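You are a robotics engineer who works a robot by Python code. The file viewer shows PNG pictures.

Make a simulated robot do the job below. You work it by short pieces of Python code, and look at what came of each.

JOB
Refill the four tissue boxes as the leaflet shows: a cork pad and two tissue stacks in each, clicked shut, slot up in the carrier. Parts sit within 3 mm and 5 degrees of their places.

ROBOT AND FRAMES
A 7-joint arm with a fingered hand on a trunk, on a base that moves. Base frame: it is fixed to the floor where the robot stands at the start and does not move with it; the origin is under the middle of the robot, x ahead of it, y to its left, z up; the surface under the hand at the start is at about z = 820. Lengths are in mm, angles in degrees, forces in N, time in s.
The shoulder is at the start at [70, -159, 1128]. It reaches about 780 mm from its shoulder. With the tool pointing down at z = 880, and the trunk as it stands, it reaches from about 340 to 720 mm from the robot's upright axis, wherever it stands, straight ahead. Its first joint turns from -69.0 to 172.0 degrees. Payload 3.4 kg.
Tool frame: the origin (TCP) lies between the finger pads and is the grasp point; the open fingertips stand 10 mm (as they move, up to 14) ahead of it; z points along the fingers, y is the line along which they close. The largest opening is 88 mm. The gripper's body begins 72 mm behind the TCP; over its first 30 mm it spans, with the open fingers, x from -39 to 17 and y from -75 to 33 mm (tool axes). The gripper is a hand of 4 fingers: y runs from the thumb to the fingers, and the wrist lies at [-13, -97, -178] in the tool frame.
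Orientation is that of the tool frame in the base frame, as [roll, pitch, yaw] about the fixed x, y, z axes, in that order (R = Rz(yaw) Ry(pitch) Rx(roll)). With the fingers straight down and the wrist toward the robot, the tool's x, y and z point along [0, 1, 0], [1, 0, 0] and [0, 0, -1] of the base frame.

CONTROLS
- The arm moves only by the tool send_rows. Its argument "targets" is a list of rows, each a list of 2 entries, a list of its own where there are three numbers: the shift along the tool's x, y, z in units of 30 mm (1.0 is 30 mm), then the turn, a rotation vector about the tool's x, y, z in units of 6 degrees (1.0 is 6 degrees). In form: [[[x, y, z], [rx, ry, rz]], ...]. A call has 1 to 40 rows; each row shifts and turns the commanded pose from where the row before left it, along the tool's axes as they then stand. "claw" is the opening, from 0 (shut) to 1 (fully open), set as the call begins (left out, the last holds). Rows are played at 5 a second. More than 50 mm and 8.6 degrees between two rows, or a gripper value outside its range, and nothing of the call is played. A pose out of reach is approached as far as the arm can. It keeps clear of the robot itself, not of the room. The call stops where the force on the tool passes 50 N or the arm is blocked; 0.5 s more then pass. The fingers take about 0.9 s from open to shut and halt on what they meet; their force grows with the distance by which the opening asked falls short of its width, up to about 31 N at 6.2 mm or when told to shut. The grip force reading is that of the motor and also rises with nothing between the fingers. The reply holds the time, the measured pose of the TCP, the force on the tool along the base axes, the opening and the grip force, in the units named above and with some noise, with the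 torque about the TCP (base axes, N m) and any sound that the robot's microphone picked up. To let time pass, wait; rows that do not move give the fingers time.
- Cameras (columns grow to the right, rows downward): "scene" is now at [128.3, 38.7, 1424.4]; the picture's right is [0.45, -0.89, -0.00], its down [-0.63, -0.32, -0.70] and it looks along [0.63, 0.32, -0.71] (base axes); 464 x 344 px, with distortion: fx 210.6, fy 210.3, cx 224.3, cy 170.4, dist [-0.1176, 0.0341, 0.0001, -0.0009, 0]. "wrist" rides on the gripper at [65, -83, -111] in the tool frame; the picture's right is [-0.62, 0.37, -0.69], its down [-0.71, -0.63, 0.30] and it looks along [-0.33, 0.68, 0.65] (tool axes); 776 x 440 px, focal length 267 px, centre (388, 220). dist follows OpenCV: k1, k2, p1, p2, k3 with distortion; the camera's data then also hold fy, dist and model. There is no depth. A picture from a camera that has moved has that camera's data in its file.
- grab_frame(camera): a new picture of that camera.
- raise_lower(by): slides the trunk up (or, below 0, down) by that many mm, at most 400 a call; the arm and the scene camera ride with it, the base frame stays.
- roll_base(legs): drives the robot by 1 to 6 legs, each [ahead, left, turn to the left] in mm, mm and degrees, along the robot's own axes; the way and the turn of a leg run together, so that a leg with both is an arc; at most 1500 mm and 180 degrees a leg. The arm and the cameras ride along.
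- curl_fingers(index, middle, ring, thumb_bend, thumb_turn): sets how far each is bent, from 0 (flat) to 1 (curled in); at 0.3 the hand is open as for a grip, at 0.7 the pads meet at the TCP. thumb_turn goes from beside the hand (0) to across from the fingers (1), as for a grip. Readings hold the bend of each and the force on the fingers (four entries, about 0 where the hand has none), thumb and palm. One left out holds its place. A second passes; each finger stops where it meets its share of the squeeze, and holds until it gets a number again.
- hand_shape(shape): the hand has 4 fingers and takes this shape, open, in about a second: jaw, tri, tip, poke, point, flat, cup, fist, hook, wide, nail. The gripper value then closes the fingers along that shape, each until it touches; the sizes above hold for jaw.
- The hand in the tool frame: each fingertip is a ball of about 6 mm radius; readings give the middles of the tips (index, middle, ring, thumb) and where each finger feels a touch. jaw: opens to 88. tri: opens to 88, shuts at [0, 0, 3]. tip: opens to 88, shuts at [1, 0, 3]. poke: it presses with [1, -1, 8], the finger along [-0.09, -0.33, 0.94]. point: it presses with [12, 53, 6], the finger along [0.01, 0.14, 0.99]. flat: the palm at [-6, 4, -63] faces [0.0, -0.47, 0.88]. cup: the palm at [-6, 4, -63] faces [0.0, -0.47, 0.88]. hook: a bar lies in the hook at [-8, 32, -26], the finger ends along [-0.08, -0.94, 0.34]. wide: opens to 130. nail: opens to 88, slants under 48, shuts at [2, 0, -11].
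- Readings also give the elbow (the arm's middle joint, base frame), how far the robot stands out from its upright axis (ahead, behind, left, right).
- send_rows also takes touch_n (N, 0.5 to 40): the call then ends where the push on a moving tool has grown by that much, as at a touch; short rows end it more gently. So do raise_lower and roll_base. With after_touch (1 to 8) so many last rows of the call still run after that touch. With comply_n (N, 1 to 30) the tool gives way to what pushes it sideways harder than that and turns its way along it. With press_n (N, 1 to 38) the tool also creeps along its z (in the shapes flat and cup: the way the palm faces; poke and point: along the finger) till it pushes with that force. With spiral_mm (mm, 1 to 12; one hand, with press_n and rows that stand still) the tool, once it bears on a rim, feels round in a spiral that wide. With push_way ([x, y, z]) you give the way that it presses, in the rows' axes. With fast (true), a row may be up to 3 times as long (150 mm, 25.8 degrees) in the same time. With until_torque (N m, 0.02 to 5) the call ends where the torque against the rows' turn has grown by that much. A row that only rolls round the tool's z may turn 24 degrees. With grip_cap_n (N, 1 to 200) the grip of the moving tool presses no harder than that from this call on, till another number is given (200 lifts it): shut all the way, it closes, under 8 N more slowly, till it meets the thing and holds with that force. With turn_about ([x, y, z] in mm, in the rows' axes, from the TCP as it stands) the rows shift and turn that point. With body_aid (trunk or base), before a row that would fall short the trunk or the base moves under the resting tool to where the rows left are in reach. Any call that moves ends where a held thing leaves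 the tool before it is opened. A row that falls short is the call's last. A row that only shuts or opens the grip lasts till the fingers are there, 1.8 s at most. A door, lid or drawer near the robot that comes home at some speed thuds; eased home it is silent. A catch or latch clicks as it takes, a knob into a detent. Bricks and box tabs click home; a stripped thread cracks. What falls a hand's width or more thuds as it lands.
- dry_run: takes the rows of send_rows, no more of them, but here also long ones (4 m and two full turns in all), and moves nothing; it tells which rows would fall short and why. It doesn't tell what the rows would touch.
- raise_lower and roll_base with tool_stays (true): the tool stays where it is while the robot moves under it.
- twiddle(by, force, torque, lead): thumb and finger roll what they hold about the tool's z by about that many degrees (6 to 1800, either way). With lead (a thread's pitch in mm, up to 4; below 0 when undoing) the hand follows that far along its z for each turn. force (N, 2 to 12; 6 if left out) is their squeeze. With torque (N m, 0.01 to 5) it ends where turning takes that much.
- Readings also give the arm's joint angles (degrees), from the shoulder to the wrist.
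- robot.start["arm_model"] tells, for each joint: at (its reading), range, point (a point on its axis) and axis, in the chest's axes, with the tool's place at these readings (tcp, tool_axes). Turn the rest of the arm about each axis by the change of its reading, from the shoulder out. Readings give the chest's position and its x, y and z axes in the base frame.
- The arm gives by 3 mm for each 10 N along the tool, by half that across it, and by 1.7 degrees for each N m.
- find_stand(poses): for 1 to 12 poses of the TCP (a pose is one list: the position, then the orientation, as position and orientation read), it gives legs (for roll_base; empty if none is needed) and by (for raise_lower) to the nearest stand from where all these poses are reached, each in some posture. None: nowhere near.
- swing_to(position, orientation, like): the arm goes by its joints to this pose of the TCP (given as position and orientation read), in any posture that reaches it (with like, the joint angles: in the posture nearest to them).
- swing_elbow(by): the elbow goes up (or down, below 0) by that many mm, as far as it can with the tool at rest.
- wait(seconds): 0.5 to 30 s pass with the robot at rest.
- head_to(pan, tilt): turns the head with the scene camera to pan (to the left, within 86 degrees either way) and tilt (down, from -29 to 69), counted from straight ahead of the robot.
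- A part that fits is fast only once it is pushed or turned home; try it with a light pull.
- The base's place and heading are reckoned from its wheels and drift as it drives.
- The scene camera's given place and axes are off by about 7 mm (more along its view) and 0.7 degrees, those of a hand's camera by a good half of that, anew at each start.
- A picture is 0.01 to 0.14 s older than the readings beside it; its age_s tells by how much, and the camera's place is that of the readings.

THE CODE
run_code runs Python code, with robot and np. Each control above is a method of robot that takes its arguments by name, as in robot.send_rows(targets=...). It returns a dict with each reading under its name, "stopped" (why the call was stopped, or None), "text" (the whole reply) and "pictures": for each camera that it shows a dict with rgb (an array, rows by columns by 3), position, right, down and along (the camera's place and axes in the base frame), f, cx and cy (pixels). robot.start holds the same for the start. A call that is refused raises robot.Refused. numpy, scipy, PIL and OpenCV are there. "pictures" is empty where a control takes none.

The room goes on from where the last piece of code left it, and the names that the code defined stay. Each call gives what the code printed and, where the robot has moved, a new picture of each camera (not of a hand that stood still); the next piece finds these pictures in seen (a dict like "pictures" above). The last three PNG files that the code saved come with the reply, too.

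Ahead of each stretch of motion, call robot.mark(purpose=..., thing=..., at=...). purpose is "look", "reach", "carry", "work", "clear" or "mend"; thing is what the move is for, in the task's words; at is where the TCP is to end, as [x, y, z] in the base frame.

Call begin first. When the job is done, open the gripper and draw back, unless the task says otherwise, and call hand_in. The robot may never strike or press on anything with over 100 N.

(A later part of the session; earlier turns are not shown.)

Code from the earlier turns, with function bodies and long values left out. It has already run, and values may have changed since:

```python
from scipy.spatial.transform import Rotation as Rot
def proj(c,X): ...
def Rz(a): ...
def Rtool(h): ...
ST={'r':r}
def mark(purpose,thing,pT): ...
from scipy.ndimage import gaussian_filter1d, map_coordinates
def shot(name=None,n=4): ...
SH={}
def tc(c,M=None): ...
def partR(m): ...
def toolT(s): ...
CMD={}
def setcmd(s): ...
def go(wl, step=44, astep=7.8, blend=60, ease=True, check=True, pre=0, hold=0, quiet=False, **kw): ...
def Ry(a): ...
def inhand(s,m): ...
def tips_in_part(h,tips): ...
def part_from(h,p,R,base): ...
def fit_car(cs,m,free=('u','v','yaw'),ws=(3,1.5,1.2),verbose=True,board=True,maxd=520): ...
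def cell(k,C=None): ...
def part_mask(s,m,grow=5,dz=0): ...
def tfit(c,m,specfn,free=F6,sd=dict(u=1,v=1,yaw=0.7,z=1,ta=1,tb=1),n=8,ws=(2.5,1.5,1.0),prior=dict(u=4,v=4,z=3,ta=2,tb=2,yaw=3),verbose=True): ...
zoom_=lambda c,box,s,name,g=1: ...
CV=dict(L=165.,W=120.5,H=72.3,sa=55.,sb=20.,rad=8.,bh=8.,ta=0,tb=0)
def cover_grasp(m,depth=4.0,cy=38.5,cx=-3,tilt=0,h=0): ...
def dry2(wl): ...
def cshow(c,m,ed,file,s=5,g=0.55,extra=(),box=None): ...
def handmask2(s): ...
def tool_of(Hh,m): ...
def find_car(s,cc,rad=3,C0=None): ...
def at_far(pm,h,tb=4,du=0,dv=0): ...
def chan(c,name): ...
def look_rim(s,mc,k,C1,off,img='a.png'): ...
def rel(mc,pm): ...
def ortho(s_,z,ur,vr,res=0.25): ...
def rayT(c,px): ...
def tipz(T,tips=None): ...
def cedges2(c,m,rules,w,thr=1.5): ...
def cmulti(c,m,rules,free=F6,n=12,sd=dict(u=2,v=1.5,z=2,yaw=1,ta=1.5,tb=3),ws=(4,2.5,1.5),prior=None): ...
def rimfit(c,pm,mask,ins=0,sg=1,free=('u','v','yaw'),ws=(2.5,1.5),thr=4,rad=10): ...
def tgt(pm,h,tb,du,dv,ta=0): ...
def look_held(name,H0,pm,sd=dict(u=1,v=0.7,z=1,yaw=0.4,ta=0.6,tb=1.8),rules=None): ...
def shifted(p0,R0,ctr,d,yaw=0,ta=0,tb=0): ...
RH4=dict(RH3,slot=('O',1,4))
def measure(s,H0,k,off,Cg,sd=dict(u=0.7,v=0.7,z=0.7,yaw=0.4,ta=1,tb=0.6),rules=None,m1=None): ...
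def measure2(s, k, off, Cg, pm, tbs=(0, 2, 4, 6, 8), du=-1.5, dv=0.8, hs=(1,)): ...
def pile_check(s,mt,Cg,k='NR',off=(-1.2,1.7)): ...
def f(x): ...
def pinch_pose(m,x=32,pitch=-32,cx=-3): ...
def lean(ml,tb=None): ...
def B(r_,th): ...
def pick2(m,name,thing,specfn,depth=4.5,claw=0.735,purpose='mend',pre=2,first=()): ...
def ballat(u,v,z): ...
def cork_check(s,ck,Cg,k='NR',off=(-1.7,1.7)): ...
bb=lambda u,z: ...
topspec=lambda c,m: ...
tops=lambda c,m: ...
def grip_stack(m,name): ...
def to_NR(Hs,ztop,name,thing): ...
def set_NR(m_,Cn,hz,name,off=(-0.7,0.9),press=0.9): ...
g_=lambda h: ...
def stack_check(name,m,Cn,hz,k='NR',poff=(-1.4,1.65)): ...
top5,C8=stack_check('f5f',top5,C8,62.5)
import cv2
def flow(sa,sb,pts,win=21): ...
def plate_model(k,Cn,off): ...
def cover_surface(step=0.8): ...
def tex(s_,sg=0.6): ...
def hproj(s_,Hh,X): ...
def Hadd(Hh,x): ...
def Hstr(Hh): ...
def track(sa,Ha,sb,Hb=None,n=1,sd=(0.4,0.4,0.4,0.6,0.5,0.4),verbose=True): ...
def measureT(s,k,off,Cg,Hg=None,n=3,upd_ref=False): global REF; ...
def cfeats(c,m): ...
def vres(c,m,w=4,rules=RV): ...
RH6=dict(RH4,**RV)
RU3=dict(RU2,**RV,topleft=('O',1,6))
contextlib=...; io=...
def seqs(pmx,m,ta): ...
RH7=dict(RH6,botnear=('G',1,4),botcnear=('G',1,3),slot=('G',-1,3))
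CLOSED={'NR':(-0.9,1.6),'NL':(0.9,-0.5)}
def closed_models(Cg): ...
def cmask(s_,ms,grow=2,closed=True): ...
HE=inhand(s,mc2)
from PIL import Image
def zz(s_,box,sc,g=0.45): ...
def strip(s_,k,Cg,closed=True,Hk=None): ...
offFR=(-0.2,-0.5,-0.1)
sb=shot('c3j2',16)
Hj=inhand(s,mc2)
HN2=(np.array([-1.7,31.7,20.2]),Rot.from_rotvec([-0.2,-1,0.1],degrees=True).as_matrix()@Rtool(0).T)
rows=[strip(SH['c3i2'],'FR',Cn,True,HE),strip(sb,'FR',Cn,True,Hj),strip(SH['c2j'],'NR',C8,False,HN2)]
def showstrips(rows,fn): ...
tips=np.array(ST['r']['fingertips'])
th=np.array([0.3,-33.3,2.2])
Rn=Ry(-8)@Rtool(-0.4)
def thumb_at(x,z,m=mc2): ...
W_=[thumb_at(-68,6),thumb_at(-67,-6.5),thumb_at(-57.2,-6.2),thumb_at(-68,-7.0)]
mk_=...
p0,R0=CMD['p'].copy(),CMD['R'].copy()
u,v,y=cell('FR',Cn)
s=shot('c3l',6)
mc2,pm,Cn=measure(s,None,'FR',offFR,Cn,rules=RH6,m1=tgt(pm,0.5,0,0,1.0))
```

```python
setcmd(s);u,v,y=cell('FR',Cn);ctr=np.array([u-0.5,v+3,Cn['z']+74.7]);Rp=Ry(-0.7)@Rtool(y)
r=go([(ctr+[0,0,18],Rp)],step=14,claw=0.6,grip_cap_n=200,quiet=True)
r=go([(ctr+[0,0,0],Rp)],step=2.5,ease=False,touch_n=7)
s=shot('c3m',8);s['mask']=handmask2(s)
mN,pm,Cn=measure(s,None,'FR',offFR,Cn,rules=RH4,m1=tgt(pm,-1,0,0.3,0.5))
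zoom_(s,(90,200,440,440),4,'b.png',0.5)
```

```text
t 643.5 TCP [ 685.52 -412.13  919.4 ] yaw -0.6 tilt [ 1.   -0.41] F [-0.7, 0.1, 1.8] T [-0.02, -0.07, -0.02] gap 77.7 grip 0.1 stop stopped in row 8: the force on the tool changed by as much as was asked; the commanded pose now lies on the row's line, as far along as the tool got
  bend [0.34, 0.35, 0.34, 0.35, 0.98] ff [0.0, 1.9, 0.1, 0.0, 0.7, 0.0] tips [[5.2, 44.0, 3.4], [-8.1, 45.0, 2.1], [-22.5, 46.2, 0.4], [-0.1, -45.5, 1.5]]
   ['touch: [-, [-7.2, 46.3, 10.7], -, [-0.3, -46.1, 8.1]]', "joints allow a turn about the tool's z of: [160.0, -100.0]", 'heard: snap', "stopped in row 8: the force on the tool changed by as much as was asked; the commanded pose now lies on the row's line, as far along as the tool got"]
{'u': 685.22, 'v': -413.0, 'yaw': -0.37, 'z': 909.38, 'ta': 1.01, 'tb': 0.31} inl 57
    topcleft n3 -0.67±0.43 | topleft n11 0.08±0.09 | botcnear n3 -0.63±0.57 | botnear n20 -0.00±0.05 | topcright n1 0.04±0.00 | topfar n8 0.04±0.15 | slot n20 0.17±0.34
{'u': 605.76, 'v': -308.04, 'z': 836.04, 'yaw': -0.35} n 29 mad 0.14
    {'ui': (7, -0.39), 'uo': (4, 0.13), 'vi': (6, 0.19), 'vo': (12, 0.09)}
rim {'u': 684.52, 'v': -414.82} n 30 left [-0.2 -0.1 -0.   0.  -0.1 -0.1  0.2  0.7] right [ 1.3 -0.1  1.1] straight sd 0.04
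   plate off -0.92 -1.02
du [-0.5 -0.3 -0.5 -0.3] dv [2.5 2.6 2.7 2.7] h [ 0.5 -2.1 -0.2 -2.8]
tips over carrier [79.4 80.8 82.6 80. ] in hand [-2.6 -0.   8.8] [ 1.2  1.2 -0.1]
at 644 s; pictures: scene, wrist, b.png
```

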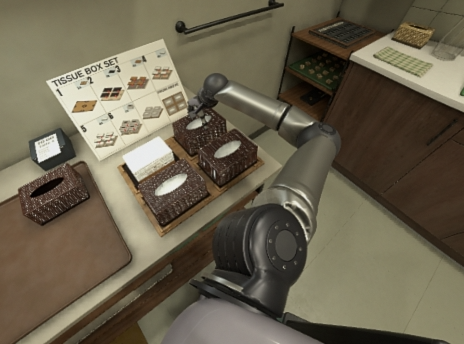

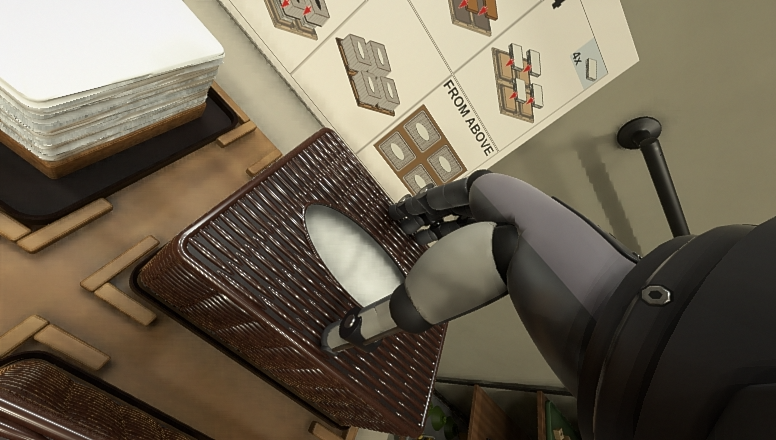

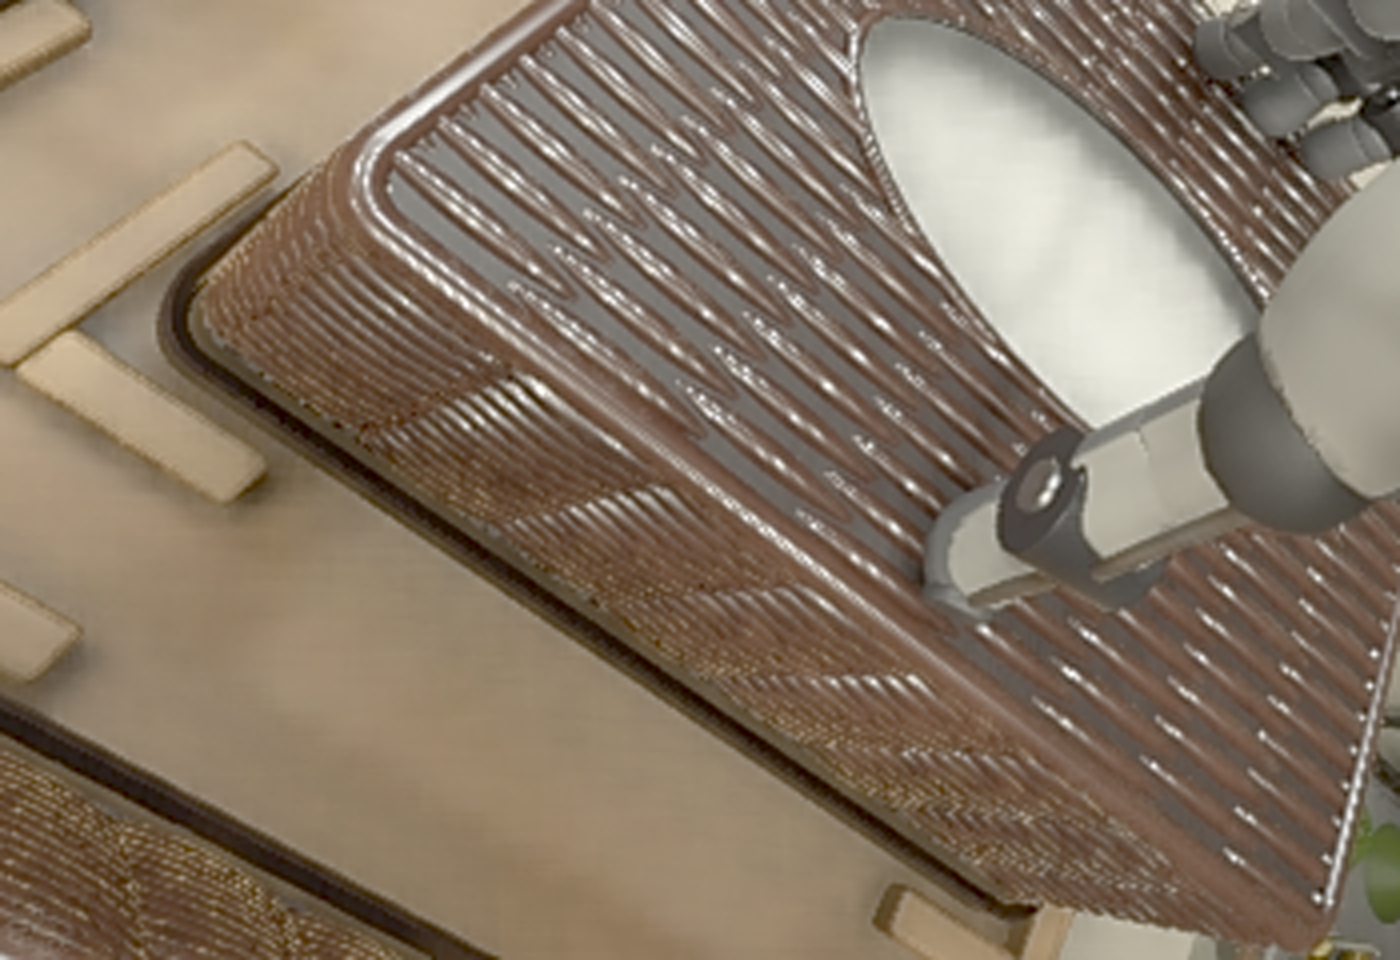

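```python
CLOSED['FR']=(0,-0.4)
def topview(s_,k,C_,z,ur=(-75,75),vr=(-100,100),res=0.2):
    c_=tc(s_);u,v,y=cell(k,C_);us=np.arange(ur[1],ur[0],-res);vs=np.arange(vr[1],vr[0],-res)
    U,V=np.meshgrid(us,vs,indexing='ij');X=np.c_[U.ravel(),V.ravel(),np.zeros(U.size)]@Rz(y).T+[u,v,C_['z']+z]
    q=proj(c_,X);im=np.stack([map_coordinates(s_['rgb'][...,i].astype(float),[q[:,1],q[:,0]],order=1) for i in range(3)],1).reshape(len(us),len(vs),3)
    im=(np.clip((im.clip(0,255)/255)**0.55*1.1,0,1)*255).astype(np.uint8).copy()
    def rect(W,L,col,o=(0,0)):
        cv2.rectangle(im,(int((vr[1]-L/2-o[1])/res),int((ur[1]-W/2-o[0])/res)),(int((vr[1]+L/2-o[1])/res),int((ur[1]+W/2-o[0])/res)),col,1)
    return im,rect
s_=SH['c3f'];cc=cmask(s_,[],1)
C_=fit_car(cc,Cn,free=('u','v','z','yaw'),ws=(3,2,1.2,1.0),board=False)[0]
im1,rect=topview(s_,'FL',C_,6.0);rect(126.9,171.4,(0,255,0));rect(122.3,166.8,(0,255,255))
im2,rect=topview(s_,'FL',C_,63.0);rect(87.4,139.3,(255,0,0))
Image.fromarray(im1).save('a.png');Image.fromarray(im2).save('b.png')
u,v,y=cell('FL',C_);c_=tc(s_)
m2,ob=tfit(c_,dict(top5,u=u,v=v,yaw=y,z=C_['z']+63),tops,free=('u','v','yaw'),n=5,ws=(3,2,1.2),prior=dict(u=4,v=4,z=1,yaw=2));print(m2['u']-u,m2['v']-v,m2['yaw']-y)
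```

```text
{'u': 604.53, 'v': -307.97, 'z': 835.78, 'yaw': -0.38} n 32 mad 0.16
    {'ui': (4, 0.41), 'uo': (10, -0.32), 'vi': (4, 0.23), 'vo': (14, -0.06)}
{'L': 139.3, 'W': 87.4, 'H': 24.4, 'ta': 0, 'tb': 0, 'ti': 1.0, 'u': 683.74, 'v': -205.67, 'z': 898.78, 'yaw': -0.54}
    far/- n8 0.16±0.20 | near/f n6 -0.30±0.74 | right/- n6 0.05±0.97 | right/f n6 -0.30±0.58
   inliers 15
-1.796502307340461 -2.436519275576728 -0.16235090233145882
at 644 s; pictures: a.png, b.png
```

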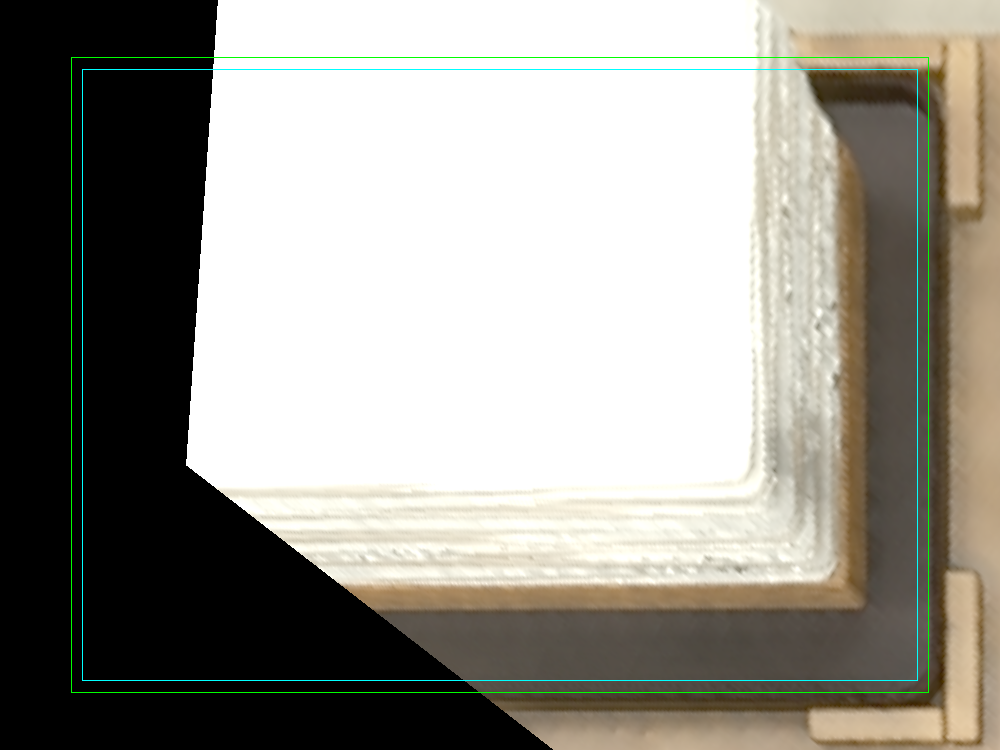

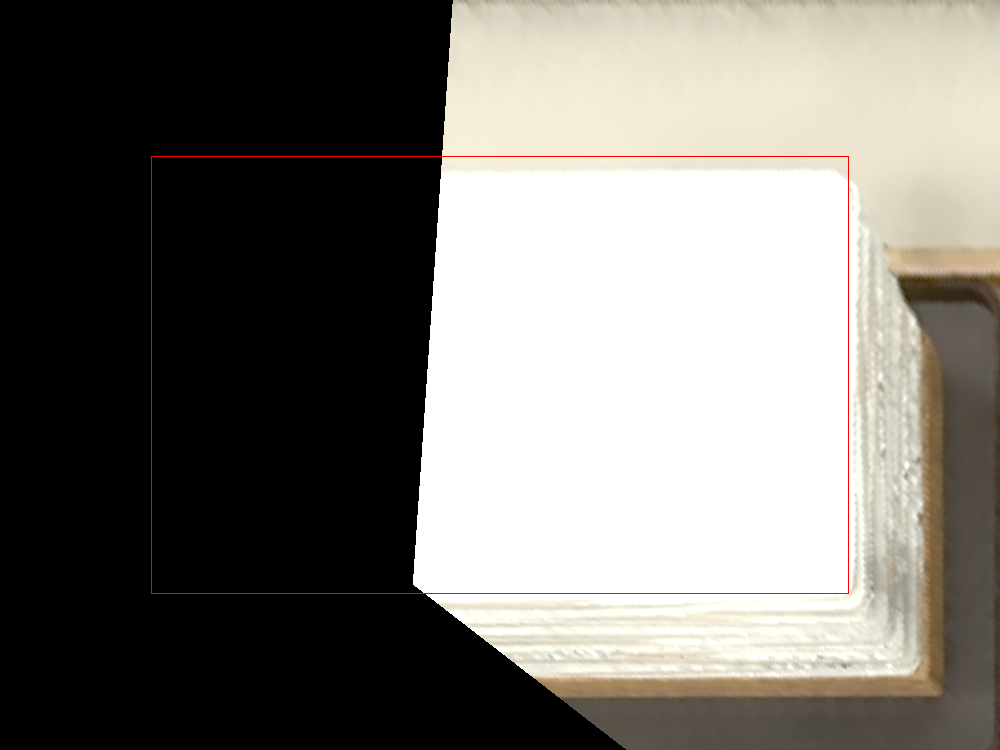

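```python
setcmd(s);p0,R0=CMD['p'].copy(),CMD['R'].copy()
mark('clear','box cover',p0+[0,0,22])
r=go([(p0+[0,3,22],R0)],step=22,ease=False,quiet=True)
B2=dict(CV,u=770.5,v=104,z=899.9,yaw=-1.0)
mark('reach','box cover',cover_grasp(B2,2)[0])
r=go([(np.array([692,-215,952.]),Rtool(-0.6))],claw=0.41,hold=1)
s=shot('c4_',8);s['mask']=handmask2(s);c_=tc(s);u,v,y=cell('FL',Cn)
mt=dict(top5,u=u-1,v=v-1,yaw=y,z=Cn['z']+63)
cc=cmask(s,[],1);cc['mask']=cc['mask']|part_mask(s,dict(mt,H=64),3)
C_=fit_car(cc,Cn,free=('u','v','z','yaw'),ws=(3,2,1.2,1.0),board=False)[0];u,v,y=cell('FL',C_)
m2,ob=tfit(c_,dict(mt,z=C_['z']+63),tops,free=('u','v','yaw','z'),n=5,ws=(3,2,1.2),prior=dict(u=4,v=4,z=1,yaw=2));print(m2['u']-u,m2['v']-v,m2['yaw']-y,m2['z']-C_['z'])
im1,rect=topview(s,'FL',C_,6.0);rect(126.9,171.4,(0,255,0));rect(122.3,166.8,(0,255,255))
im2,rect=topview(s,'FL',C_,63.0);rect(87.4,139.3,(255,0,0))
Image.fromarray(im1).save('a.png');Image.fromarray(im2).save('b.png');print((c_['position']-[u,v,C_['z']]).round(1))
```

```text
t 646.3 TCP [ 691.76 -217.23  951.7 ] yaw -0.7 tilt [-0.1 -0.1] F [0.5, -1.0, 0.2] T [0.01, -0.01, 0.0] gap 53.9 grip 0.1 stop None
  bend [0.45, 0.46, 0.45, 0.46, 0.99] ff [0.1, 0.0, 0.0, 0.0, 0.0, 0.0] tips [[5.2, 33.5, 3.7], [-8.5, 32.2, 2.5], [-22.6, 33.2, 0.6], [0.1, -33.1, 3.5]]
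   ["joints allow a turn about the tool's z of: [150.0, -180.0]"]
{'u': 605.3, 'v': -310.66, 'z': 835.65, 'yaw': -0.48} n 24 mad 0.14
    {'ui': (4, 0.22), 'uo': (6, 0.04), 'vi': (5, -0.6), 'vo': (9, -0.09)}
{'L': 139.3, 'W': 87.4, 'H': 24.4, 'ta': 0, 'tb': 0, 'ti': 1.0, 'u': 683.75, 'v': -206.29, 'z': 899.5, 'yaw': -0.17}
    far/- n10 0.02±0.05 | near/f n13 -0.07±0.56 | left/- n7 -0.02±0.29 | right/- n3 0.02±0.08
   inliers 29
-2.7493698249112413 -0.22810650345013528 0.3073970777565619 63.850923036267204
[-79.8  53.9 227.7]
at 646 s; pictures: scene, wrist, a.png, b.png
```

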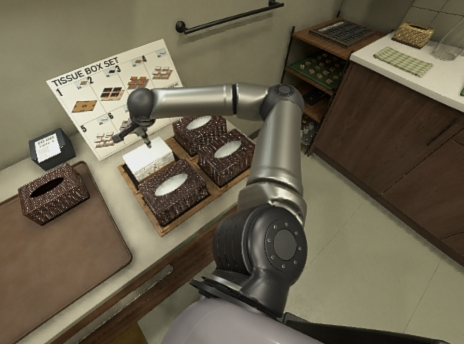

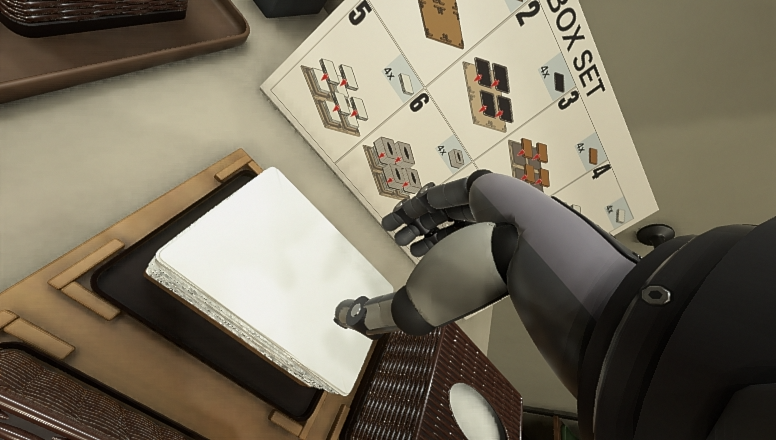

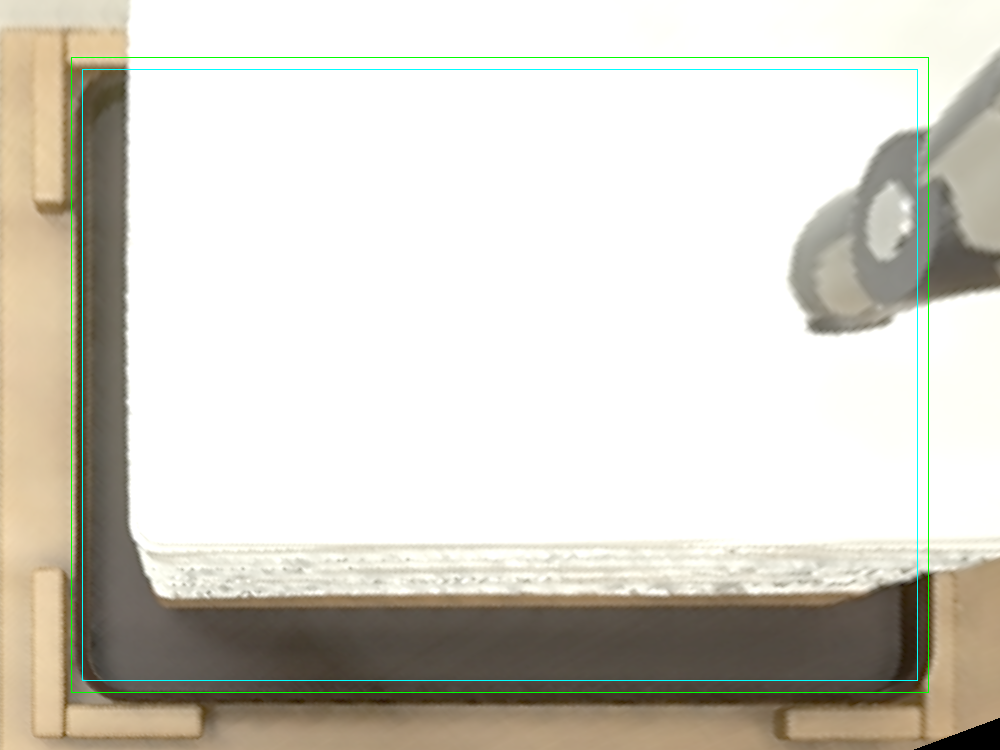

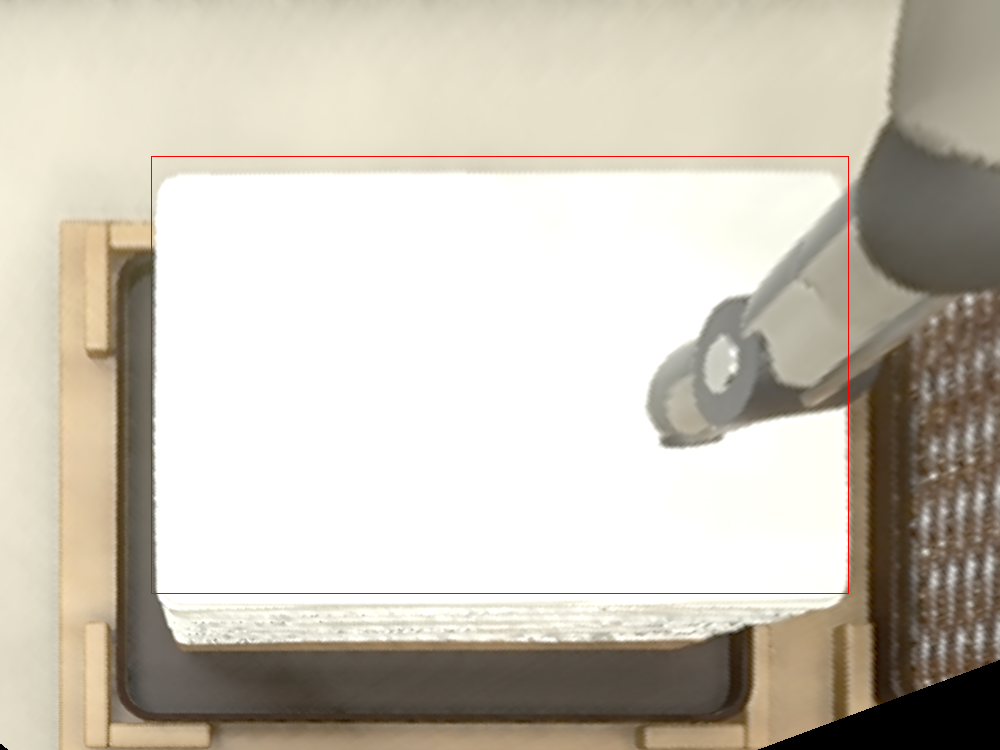

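```python
out=[]
for k_,s_ in SH.items():
    try:
        p,R=toolT(s_)
        if abs(p[0]-686)<25 and abs(p[1]+203)<25: out.append((k_,s_['r']['time'],p.round(0).tolist(),s_['r']['finger_gap']))
    except Exception as e: pass
for o in out: print(o)
print(Cn)
```

```text
('q2b', 79.4, [696.0, -201.0, 854.0], 95.2)
('q2c', 81.0, [697.0, -201.0, 839.0], 95.2)
('q2d', 84.0, [698.0, -201.0, 840.0], 67.8)
('q2e', 84.9, [694.0, -202.0, 844.0], 61.7)
('k3d', 252.1, [702.0, -204.0, 1008.0], 87.4)
('k3e', 254.1, [695.0, -209.0, 847.0], 86.6)
('k3f', 255.2, [694.0, -209.0, 845.0], 87.2)
('t1d', 300.8, [695.0, -200.0, 1012.0], 84.9)
('t1e', 302.6, [692.0, -207.0, 873.0], 84.9)
('t1f', 303.8, [692.0, -205.0, 870.0], 85.5)
('t1g', 306.0, [693.0, -206.0, 913.0], 94.9)
('t5d', 385.9, [693.0, -196.0, 1013.0], 81.2)
('t5e', 387.5, [689.0, -204.0, 897.0], 81.1)
('t5f', 389.0, [690.0, -205.0, 894.0], 81.1)
('t6_', 391.4, [689.0, -205.0, 939.0], 97.2)
('c4_', 646.3, [692.0, -218.0, 952.0], 53.9)
{'u': 605.7635181319708, 'v': -308.0389986708255, 'yaw': -0.34907163373029737, 'z': 836.043428878761, 'pu': 160.63633372643503, 'pv': 210.53737082156644, 'iu': 131.6, 'iv': 176.2, 'bw': 6.1, 'bl': 27, 'bh': 5, 'eu': 158.5085769420092, 'ev': 206.71856869647664, 'ta': 0, 'tb': 0}
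at 646 s; pictures: none, as the robot has not moved
```

```python
for k_,hz in [('t1g',38.5),('t6_',63.0),('c4_',63.0)]:
    s_=SH[k_];s_['mask']=handmask2(s_);c_=tc(s_);best=None
    for du,dv in [(0,0),(4,0),(4,3),(0,3),(7,0),(7,3),(4,-3),(-2,0)]:
        Cg=dict(Cn,u=604.6+du,v=-308.3+dv,z=837,yaw=-0.45);u,v,y=cell('FL',Cg);mt=dict(top5,u=u-1,v=v,yaw=y,z=837+hz)
        cc=dict(c_,mask=c_['mask']|part_mask(s_,dict(mt,H=hz+2),4))
        if k_=='c4_': cc['mask']=cc['mask']|cmask(s_,[],1)['mask']
        with contextlib.redirect_stdout(io.StringIO()):
            try: C1,obs=fit_car(cc,Cg,free=('u','v','z','yaw'),ws=(3,2,1.2,1.0),board=False)
            except Exception: continue
        n=sum(len(o[2]) for o in obs)
        if best is None or n>best[0]: best=(n,C1)
    C1=best[1];u,v,y=cell('FL',C1)
    with contextlib.redirect_stdout(io.StringIO()):
        m2,ob=tfit(c_,dict(top5,u=u-1,v=v,yaw=y,z=C1['z']+hz),tops,free=('u','v','yaw','z'),n=5,ws=(3,2,1.2),prior=dict(u=4,v=4,z=1,yaw=2))
        p_,px=rimfit(c_,plate_model('FL',C1,(-1.9,-0.6,0)),c_['mask']|part_mask(s_,dict(m2,H=hz+2),2))
    print(k_,best[0],{k:round(C1[k],1) for k in('u','v','z','yaw')},'stack-cell %.2f %.2f yaw %.2f h %.1f'%(m2['u']-u,m2['v']-v,m2['yaw']-y,m2['z']-C1['z']),'plate %.2f %.2f %.2f'%(p_['u']-u,p_['v']-v,p_['yaw']-y))
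```

```text
t1g 22 {'u': 611.7, 'v': -314.3, 'z': 836.6, 'yaw': -0.2} stack-cell -2.57 0.21 yaw 0.22 h 39.0 plate -1.72 -0.78 -0.36
t6_ 25 {'u': 609.7, 'v': -310.1, 'z': 837.5, 'yaw': -0.5} stack-cell -2.90 -0.16 yaw 0.37 h 63.8 plate -3.07 -0.75 -0.06
c4_ 24 {'u': 605.3, 'v': -310.7, 'z': 835.7, 'yaw': -0.5} stack-cell -2.75 -0.23 yaw 0.31 h 63.9 plate -2.35 -0.74 -0.09
at 646 s; pictures: none, as the robot has not moved
```

```python
setcmd(s);CFL=dict(C_);g=cover_grasp(B2,depth=2.5,h=53)
r=go([g],hold=1)
s=shot('c4a',6);s['mask']=handmask2(s);c=tc(s)
mA,ed=cmulti(c,B2,RU3,free=('u','v','yaw','z'),n=24,sd=dict(u=3,v=3,z=1,yaw=1.5),prior=dict(z=1.5))
cshow(c,mA,ed,'b.png',s=3,box=(120,60,480,400),g=0.6)
```

```text
t 649.6 TCP [731.04 108.61 948.1 ] yaw -0.6 tilt [-0.1 -0.1] F [-0.2, 0.3, -0.6] T [0.02, 0.02, -0.03] gap 53.9 grip 0.0 stop None
  bend [0.45, 0.46, 0.45, 0.46, 0.99] ff [0.0, 0.0, 0.0, 0.0, 0.0, 0.0] tips [[5.2, 33.5, 3.7], [-8.5, 32.2, 2.5], [-22.6, 33.2, 0.6], [0.1, -33.1, 3.5]]
   ["joints allow a turn about the tool's z of: [40.0, -90.0]"]
{'u': 769.4, 'v': 104.16, 'yaw': -1.21, 'z': 901.88} inl 80
    topleft n13 0.11±0.07 | botcnear n3 -0.18±0.04 | botnear n20 -0.13±0.03 | botcright n1 0.15±0.00 | topcright n2 0.49±0.30 | topright n1 0.16±0.00 | slot n33 -0.02±0.47 | vleft n9 -0.01±0.07 | vright n7 0.12±0.24
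at 650 s; pictures: scene, wrist, b.png
```

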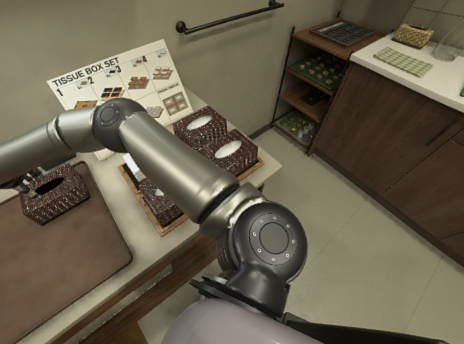

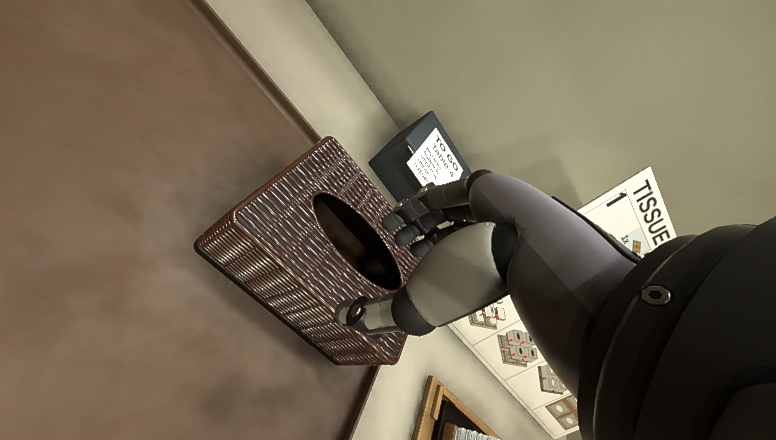

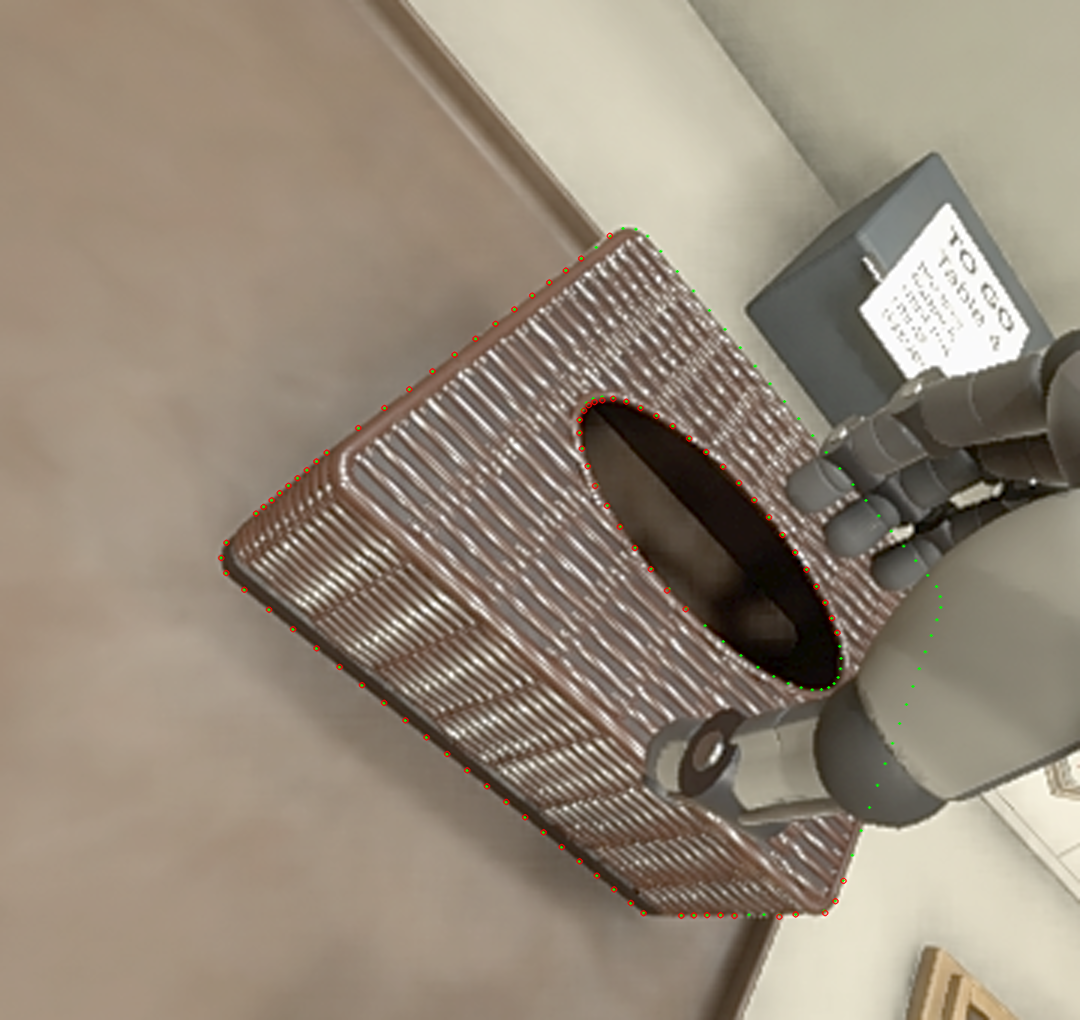

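```python
B2=dict(mA,u=mA['u']+0.9,v=mA['v']-0.5,z=mA['z']-1.5)
setcmd(s);g=cover_grasp(B2,depth=2.3,cy=38)
r=go([(g[0]+[0,0,15],g[1]),g],step=22,blend=10,hold=1)
s=shot('c4b',6);s['mask']=handmask2(s);c=tc(s)
mB,ed=cmulti(c,B2,RU3,free=('u','v','yaw','z'),n=12,sd=dict(u=1,v=1,z=1,yaw=0.5),prior=dict(z=2))
cshow(c,mB,ed,'b.png',s=3,box=(120,60,480,400),g=0.6)
H=inhand(s,mB);print(toolT(s)[0],Hstr(H),tips_in_part(H,r['fingertips']).round(1))
```

```text
t 650.9 TCP [731.98 104.92 898.3 ] yaw -1.5 tilt [ 0.19 -0.41] F [0.0, 0.1, 0.4] T [0.0, 0.0, -0.02] gap 53.9 grip 0.0 stop None
  bend [0.45, 0.46, 0.45, 0.46, 0.99] ff [0.0, 0.0, 0.1, 0.0, 0.0, 0.0] tips [[5.2, 33.5, 3.7], [-8.5, 32.2, 2.5], [-22.6, 33.2, 0.6], [0.1, -33.1, 3.5]]
   ["joints allow a turn about the tool's z of: [40.0, -90.0]"]
{'u': 769.48, 'v': 102.92, 'yaw': -1.21, 'z': 900.49} inl 67
    topleft n13 0.03±0.13 | botcnear n3 -0.19±0.09 | botnear n20 -0.05±0.06 | botcright n1 0.09±0.00 | topcright n2 0.29±0.46 | topright n1 -0.21±0.00 | slot n19 -0.25±0.41 | vleft n9 -0.08±0.06 | vright n8 0.25±0.22
[732.43 106.59 898.29] [-2.74 37.14 -2.1 ] [ 0.13  0.36 -0.25] [[ -3.6   7.9  -5.9]
 [ -5.   -5.8  -4.6]
 [ -4.  -19.9  -2.6]
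 [-70.2   3.1  -5.8]]
at 651 s; pictures: scene, wrist, b.png
```

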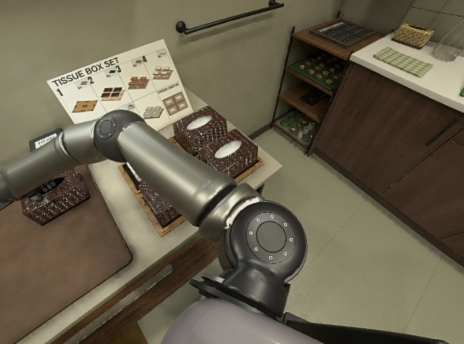

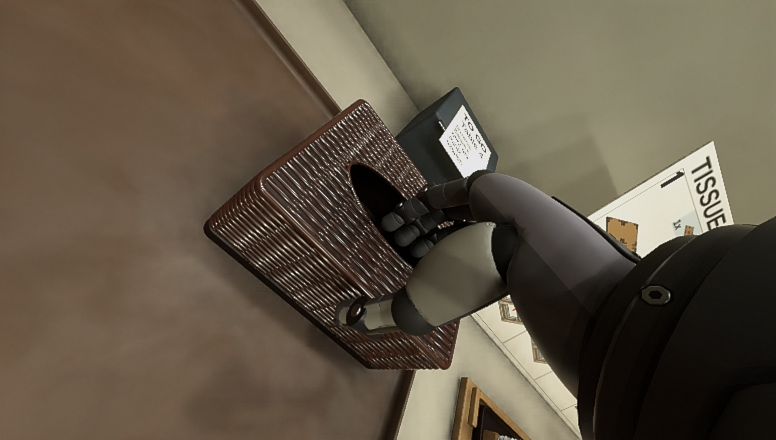

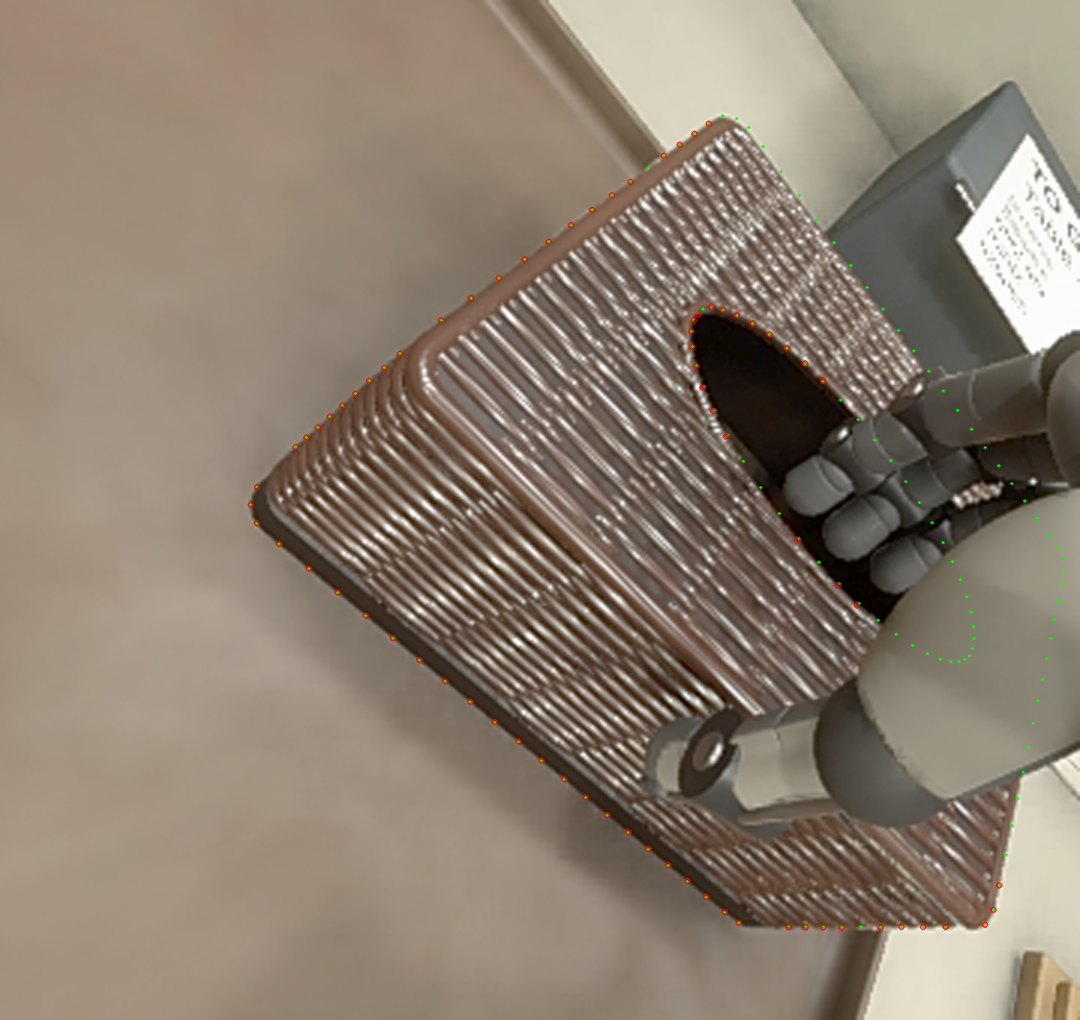

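```python
setcmd(s);p0,R0=CMD['p'].copy(),CMD['R'].copy()
r=go([(p0+[0,0,-0.45],R0)],hold=7,claw=0,grip_cap_n=5)
s=shot('c4c',6);s['mask']=handmask2(s);c=tc(s)
mC,ed=cmulti(c,mB,RU3,n=12,sd=dict(u=1,v=1,z=1,yaw=0.5,ta=0.5,tb=1),prior=dict(z=2))
H=inhand(s,mC);print(toolT(s)[0],Hstr(H))
if r['finger_force']>4 and 28<r['finger_gap']<36 and -4.8<H[0][2]<-2.0:
    u,v,y=cell('FL',CFL);mark('carry','box cover',[u-38,v+3,915])
    setcmd(s);p0,R0=CMD['p'].copy(),CMD['R'].copy()
    r=go([(p0+[0,0,20],R0)],step=8,pre=1,hold=2,grip_cap_n=6.5)
    s=shot('c4d',6);s['mask']=handmask2(s);c=tc(s)
    Ht=track(SH['c4c'],H,s,n=8)
    mD,ed=cmulti(c,part_from(Ht,*toolT(s),CV),dict(RU3,topfar=('O',1,6)),n=12,sd=dict(u=1,v=1,z=1,yaw=0.5,ta=1,tb=1))
    cshow(c,mD,ed,'b.png',s=3,box=(120,60,480,400),g=0.6)
    H2=inhand(s,mD);print(toolT(s)[0],Hstr(H2),tips_in_part(H2,r['fingertips']).round(1))
```

```text
t 653.7 TCP [731.95 104.82 898.  ] yaw -1.5 tilt [ 0.09 -0.4 ] F [0.3, -1.0, 1.0] T [-0.01, 0.0, 0.0] gap 30.9 grip 5.5 stop None
  bend [0.57, 0.57, 0.56, 0.54, 1.0] ff [3.0, 1.6, 0.8, 0.0, 5.4, 0.1] tips [[4.1, 21.0, 2.9], [-9.1, 20.0, 3.9], [-23.1, 21.3, 0.1], [0.7, -25.9, 3.0]]
   ['mean force: [0.03, 0.2, -0.07]', 'touch: [[5.3, 16.9, 3.0], [-8.1, 15.6, 2.8], [-23.8, 16.8, -0.8], [-0.2, -21.1, 3.4]]', "joints allow a turn about the tool's z of: [40.0, -90.0]"]
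{'u': 767.69, 'v': 101.88, 'yaw': -3.0, 'z': 901.01, 'ta': 0.06, 'tb': -0.77} inl 72
    topleft n13 -0.04±0.13 | botcnear n3 -0.02±0.05 | botnear n20 -0.00±0.07 | botcright n1 0.21±0.00 | topcright n2 -0.00±0.08 | topright n2 -0.17±0.06 | slot n20 -0.15±0.42 | vleft n9 0.01±0.07 | vright n8 -0.07±0.71
[732.4  106.57 897.89] [-3.81 35.4  -3.06] [-0.7   0.41  1.55]
t 655.2 TCP [731.48 106.1  918.9 ] yaw -1.5 tilt [-0.1 -0.1] F [0.8, 0.8, -0.7] T [-0.01, 0.04, 0.01] gap 31.1 grip 6.3 stop None
  bend [0.57, 0.57, 0.56, 0.55, 1.0] ff [3.7, 2.1, 1.3, 0.1, 7.1, 0.0] tips [[4.1, 21.0, 2.9], [-8.6, 19.4, 3.8], [-22.9, 21.8, 1.2], [0.2, -25.7, 3.5]]
   ['mean force: [-0.52, 0.32, -0.61]', 'touch: [[5.1, 16.4, 3.1], [-10.5, 16.1, 2.9], [-23.6, 17.5, 0.6], [0.3, -21.3, 3.4]]', "joints allow a turn about the tool's z of: [40.0, -90.0]"]
corr 0.87 (top 0.83 near 0.90) [-3.7  35.67 -1.77] [ 0.67 -0.05  1.02]
corr 0.53 (top 0.16 near 0.84) [-2.99 33.93 -5.12] [-0.27  0.36  0.84]
corr 0.53 (top 0.15 near 0.84) [-2.99 33.9  -5.18] [-0.27  0.44  0.8 ]
{'u': 768.42, 'v': 103.5, 'yaw': -2.39, 'z': 920.1, 'ta': -0.35, 'tb': 1.56} inl 67
    topleft n12 0.01±0.10 | botcnear n3 -0.14±0.04 | botnear n20 0.01±0.06 | botcright n1 0.27±0.00 | topcright n2 0.21±0.40 | topright n1 -0.26±0.00 | topfar n3 -1.15±0.14 | slot n17 -0.25±0.44 | vleft n9 0.06±0.08 | vright n8 -0.00±0.30
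[732.08 107.99 918.82] [-3.62 36.43 -1.39] [ 1.38 -0.17  1.01] [[-15.5   7.5  -4.6]
 [-16.8  -5.3  -5.6]
 [-14.2 -19.5  -3. ]
 [-62.1   2.7  -6.4]]
at 655 s; pictures: scene, wrist, b.png
```

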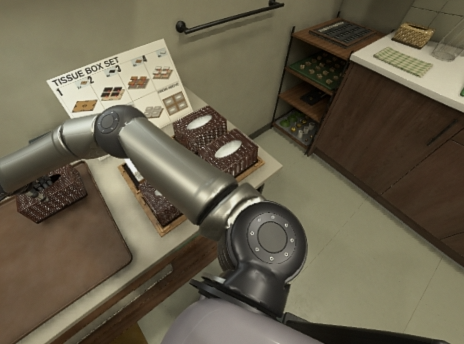

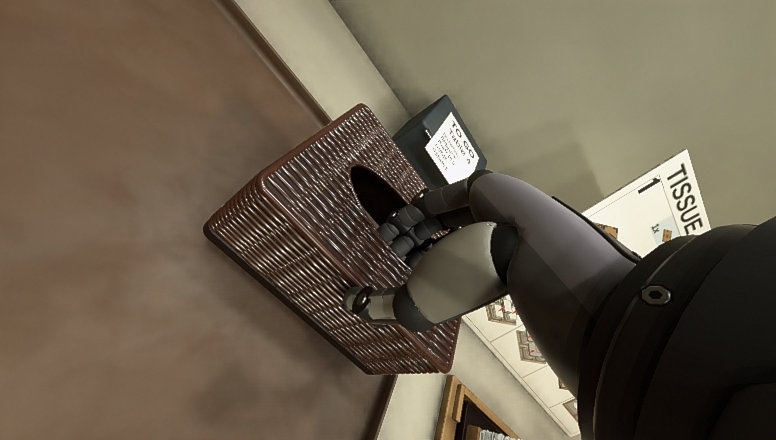

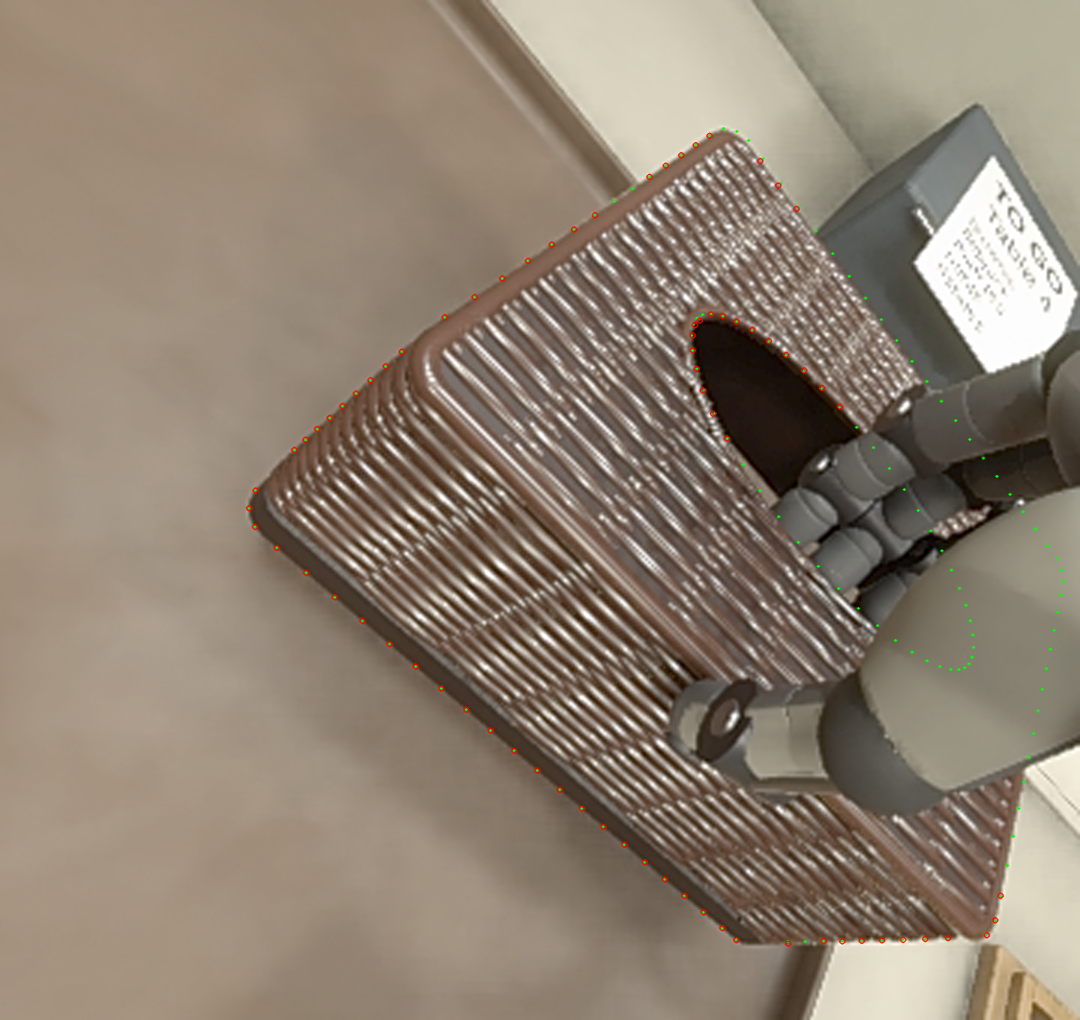

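```python
HH=(0.5*(H2[0]+Ht[0]),Rot.from_rotvec([1.0,-0.1,1.0],degrees=True).as_matrix()@Rtool(0).T);REF=(s,HH);setcmd(s)
offFL=(-1.9,-0.7,-0.1);Cg=dict(CFL,u=604.8,v=-309,z=836.5);pm=plate_model('FL',Cg,offFL);CMK=[Cg]
T1=tool_of(HH,tgt(pm,77,1.0,-2,1.3));print(T1[0])
p0,R0=CMD['p'].copy(),CMD['R'].copy()
wl=[(np.array([715,55,996.]),R0),(np.array([T1[0][0]+8,T1[0][1]+40,996.]),T1[1]),T1]
r=go(wl,step=32,blend=40,hold=2,grip_cap_n=7)
s=shot('c4f',6);s['mask']=handmask2(s)
mc3,pm,Cn=measure(s,HH,'FL',offFL,Cg,rules=RH7,sd=dict(u=1,v=0.8,z=1,yaw=0.4,ta=1,tb=1.2))
Ht=track(REF[0],REF[1],s,inhand(s,mc3),n=10)
```

```text
[ 647.37 -200.4   987.45]
t 658.9 TCP [ 647.77 -203.39  986.7 ] yaw -0.1 tilt [0.  0.3] F [0.1, 0.6, -1.0] T [-0.01, 0.03, 0.0] gap 31.8 grip 7.7 stop None
  bend [0.57, 0.58, 0.57, 0.55, 1.0] ff [3.8, 2.5, 0.7, 0.1, 7.4, 0.1] tips [[4.1, 21.0, 2.9], [-8.6, 19.4, 3.8], [-23.2, 20.5, -0.1], [1.5, -24.9, 3.5]]
   ['mean force: [-0.1, -0.23, -1.24]', 'touch: [[4.9, 17.5, 3.0], [-9.7, 15.9, 2.5], [-22.8, 16.5, 0.4], [0.5, -19.9, 3.1]]', "joints allow a turn about the tool's z of: [130.0, -210.0]"]
{'u': 684.53, 'v': -205.5, 'yaw': -2.0, 'z': 986.64, 'ta': -0.87, 'tb': 2.67} inl 66
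    topcleft n3 -0.11±0.12 | topleft n14 -0.19±0.15 | botcnear n1 -0.41±0.00 | botnear n18 0.05±0.14 | topcright n1 0.02±0.00 | topright n1 -0.17±0.00 | topfar n9 -0.03±0.35 | slot n13 -0.22±0.37 | vleft n9 0.22±0.10
{'u': 605.3, 'v': -308.61, 'z': 834.99, 'yaw': -0.48} n 25 mad 0.11
    {'ui': (4, 0.23), 'uo': (7, 0.04), 'vi': (2, -0.74), 'vo': (12, -0.03)}
rim {'u': 684.39, 'v': -204.57} n 30 left [-0.6 -1.   1.1  0.5  0.2 -0. ] right [0.  0.5 0.6 0.  0.1 0. ] straight sd 0.20
   plate off -2.1 -0.55
du [-1.8 -5.3 -1.9 -5.5] dv [-0.4 -0.3 -3.4 -3.3] h [78.9 81.1 73.4 75.6]
tips over carrier [148.1 147.2 151.  147.5] in hand [-4.  38.  -0.6] [ 2.8 -1.1  2.1]
corr 0.78 (top 0.68 near 0.86) [-3.37 36.13 -1.58] [ 1.19 -1.05  1.99]
corr 0.78 (top 0.68 near 0.86) [-3.39 36.13 -1.57] [ 1.19 -1.04  1.99]
corr 0.78 (top 0.68 near 0.86) [-3.39 36.13 -1.57] [ 1.19 -1.03  1.99]
at 659 s; pictures: scene, wrist, b.png
```

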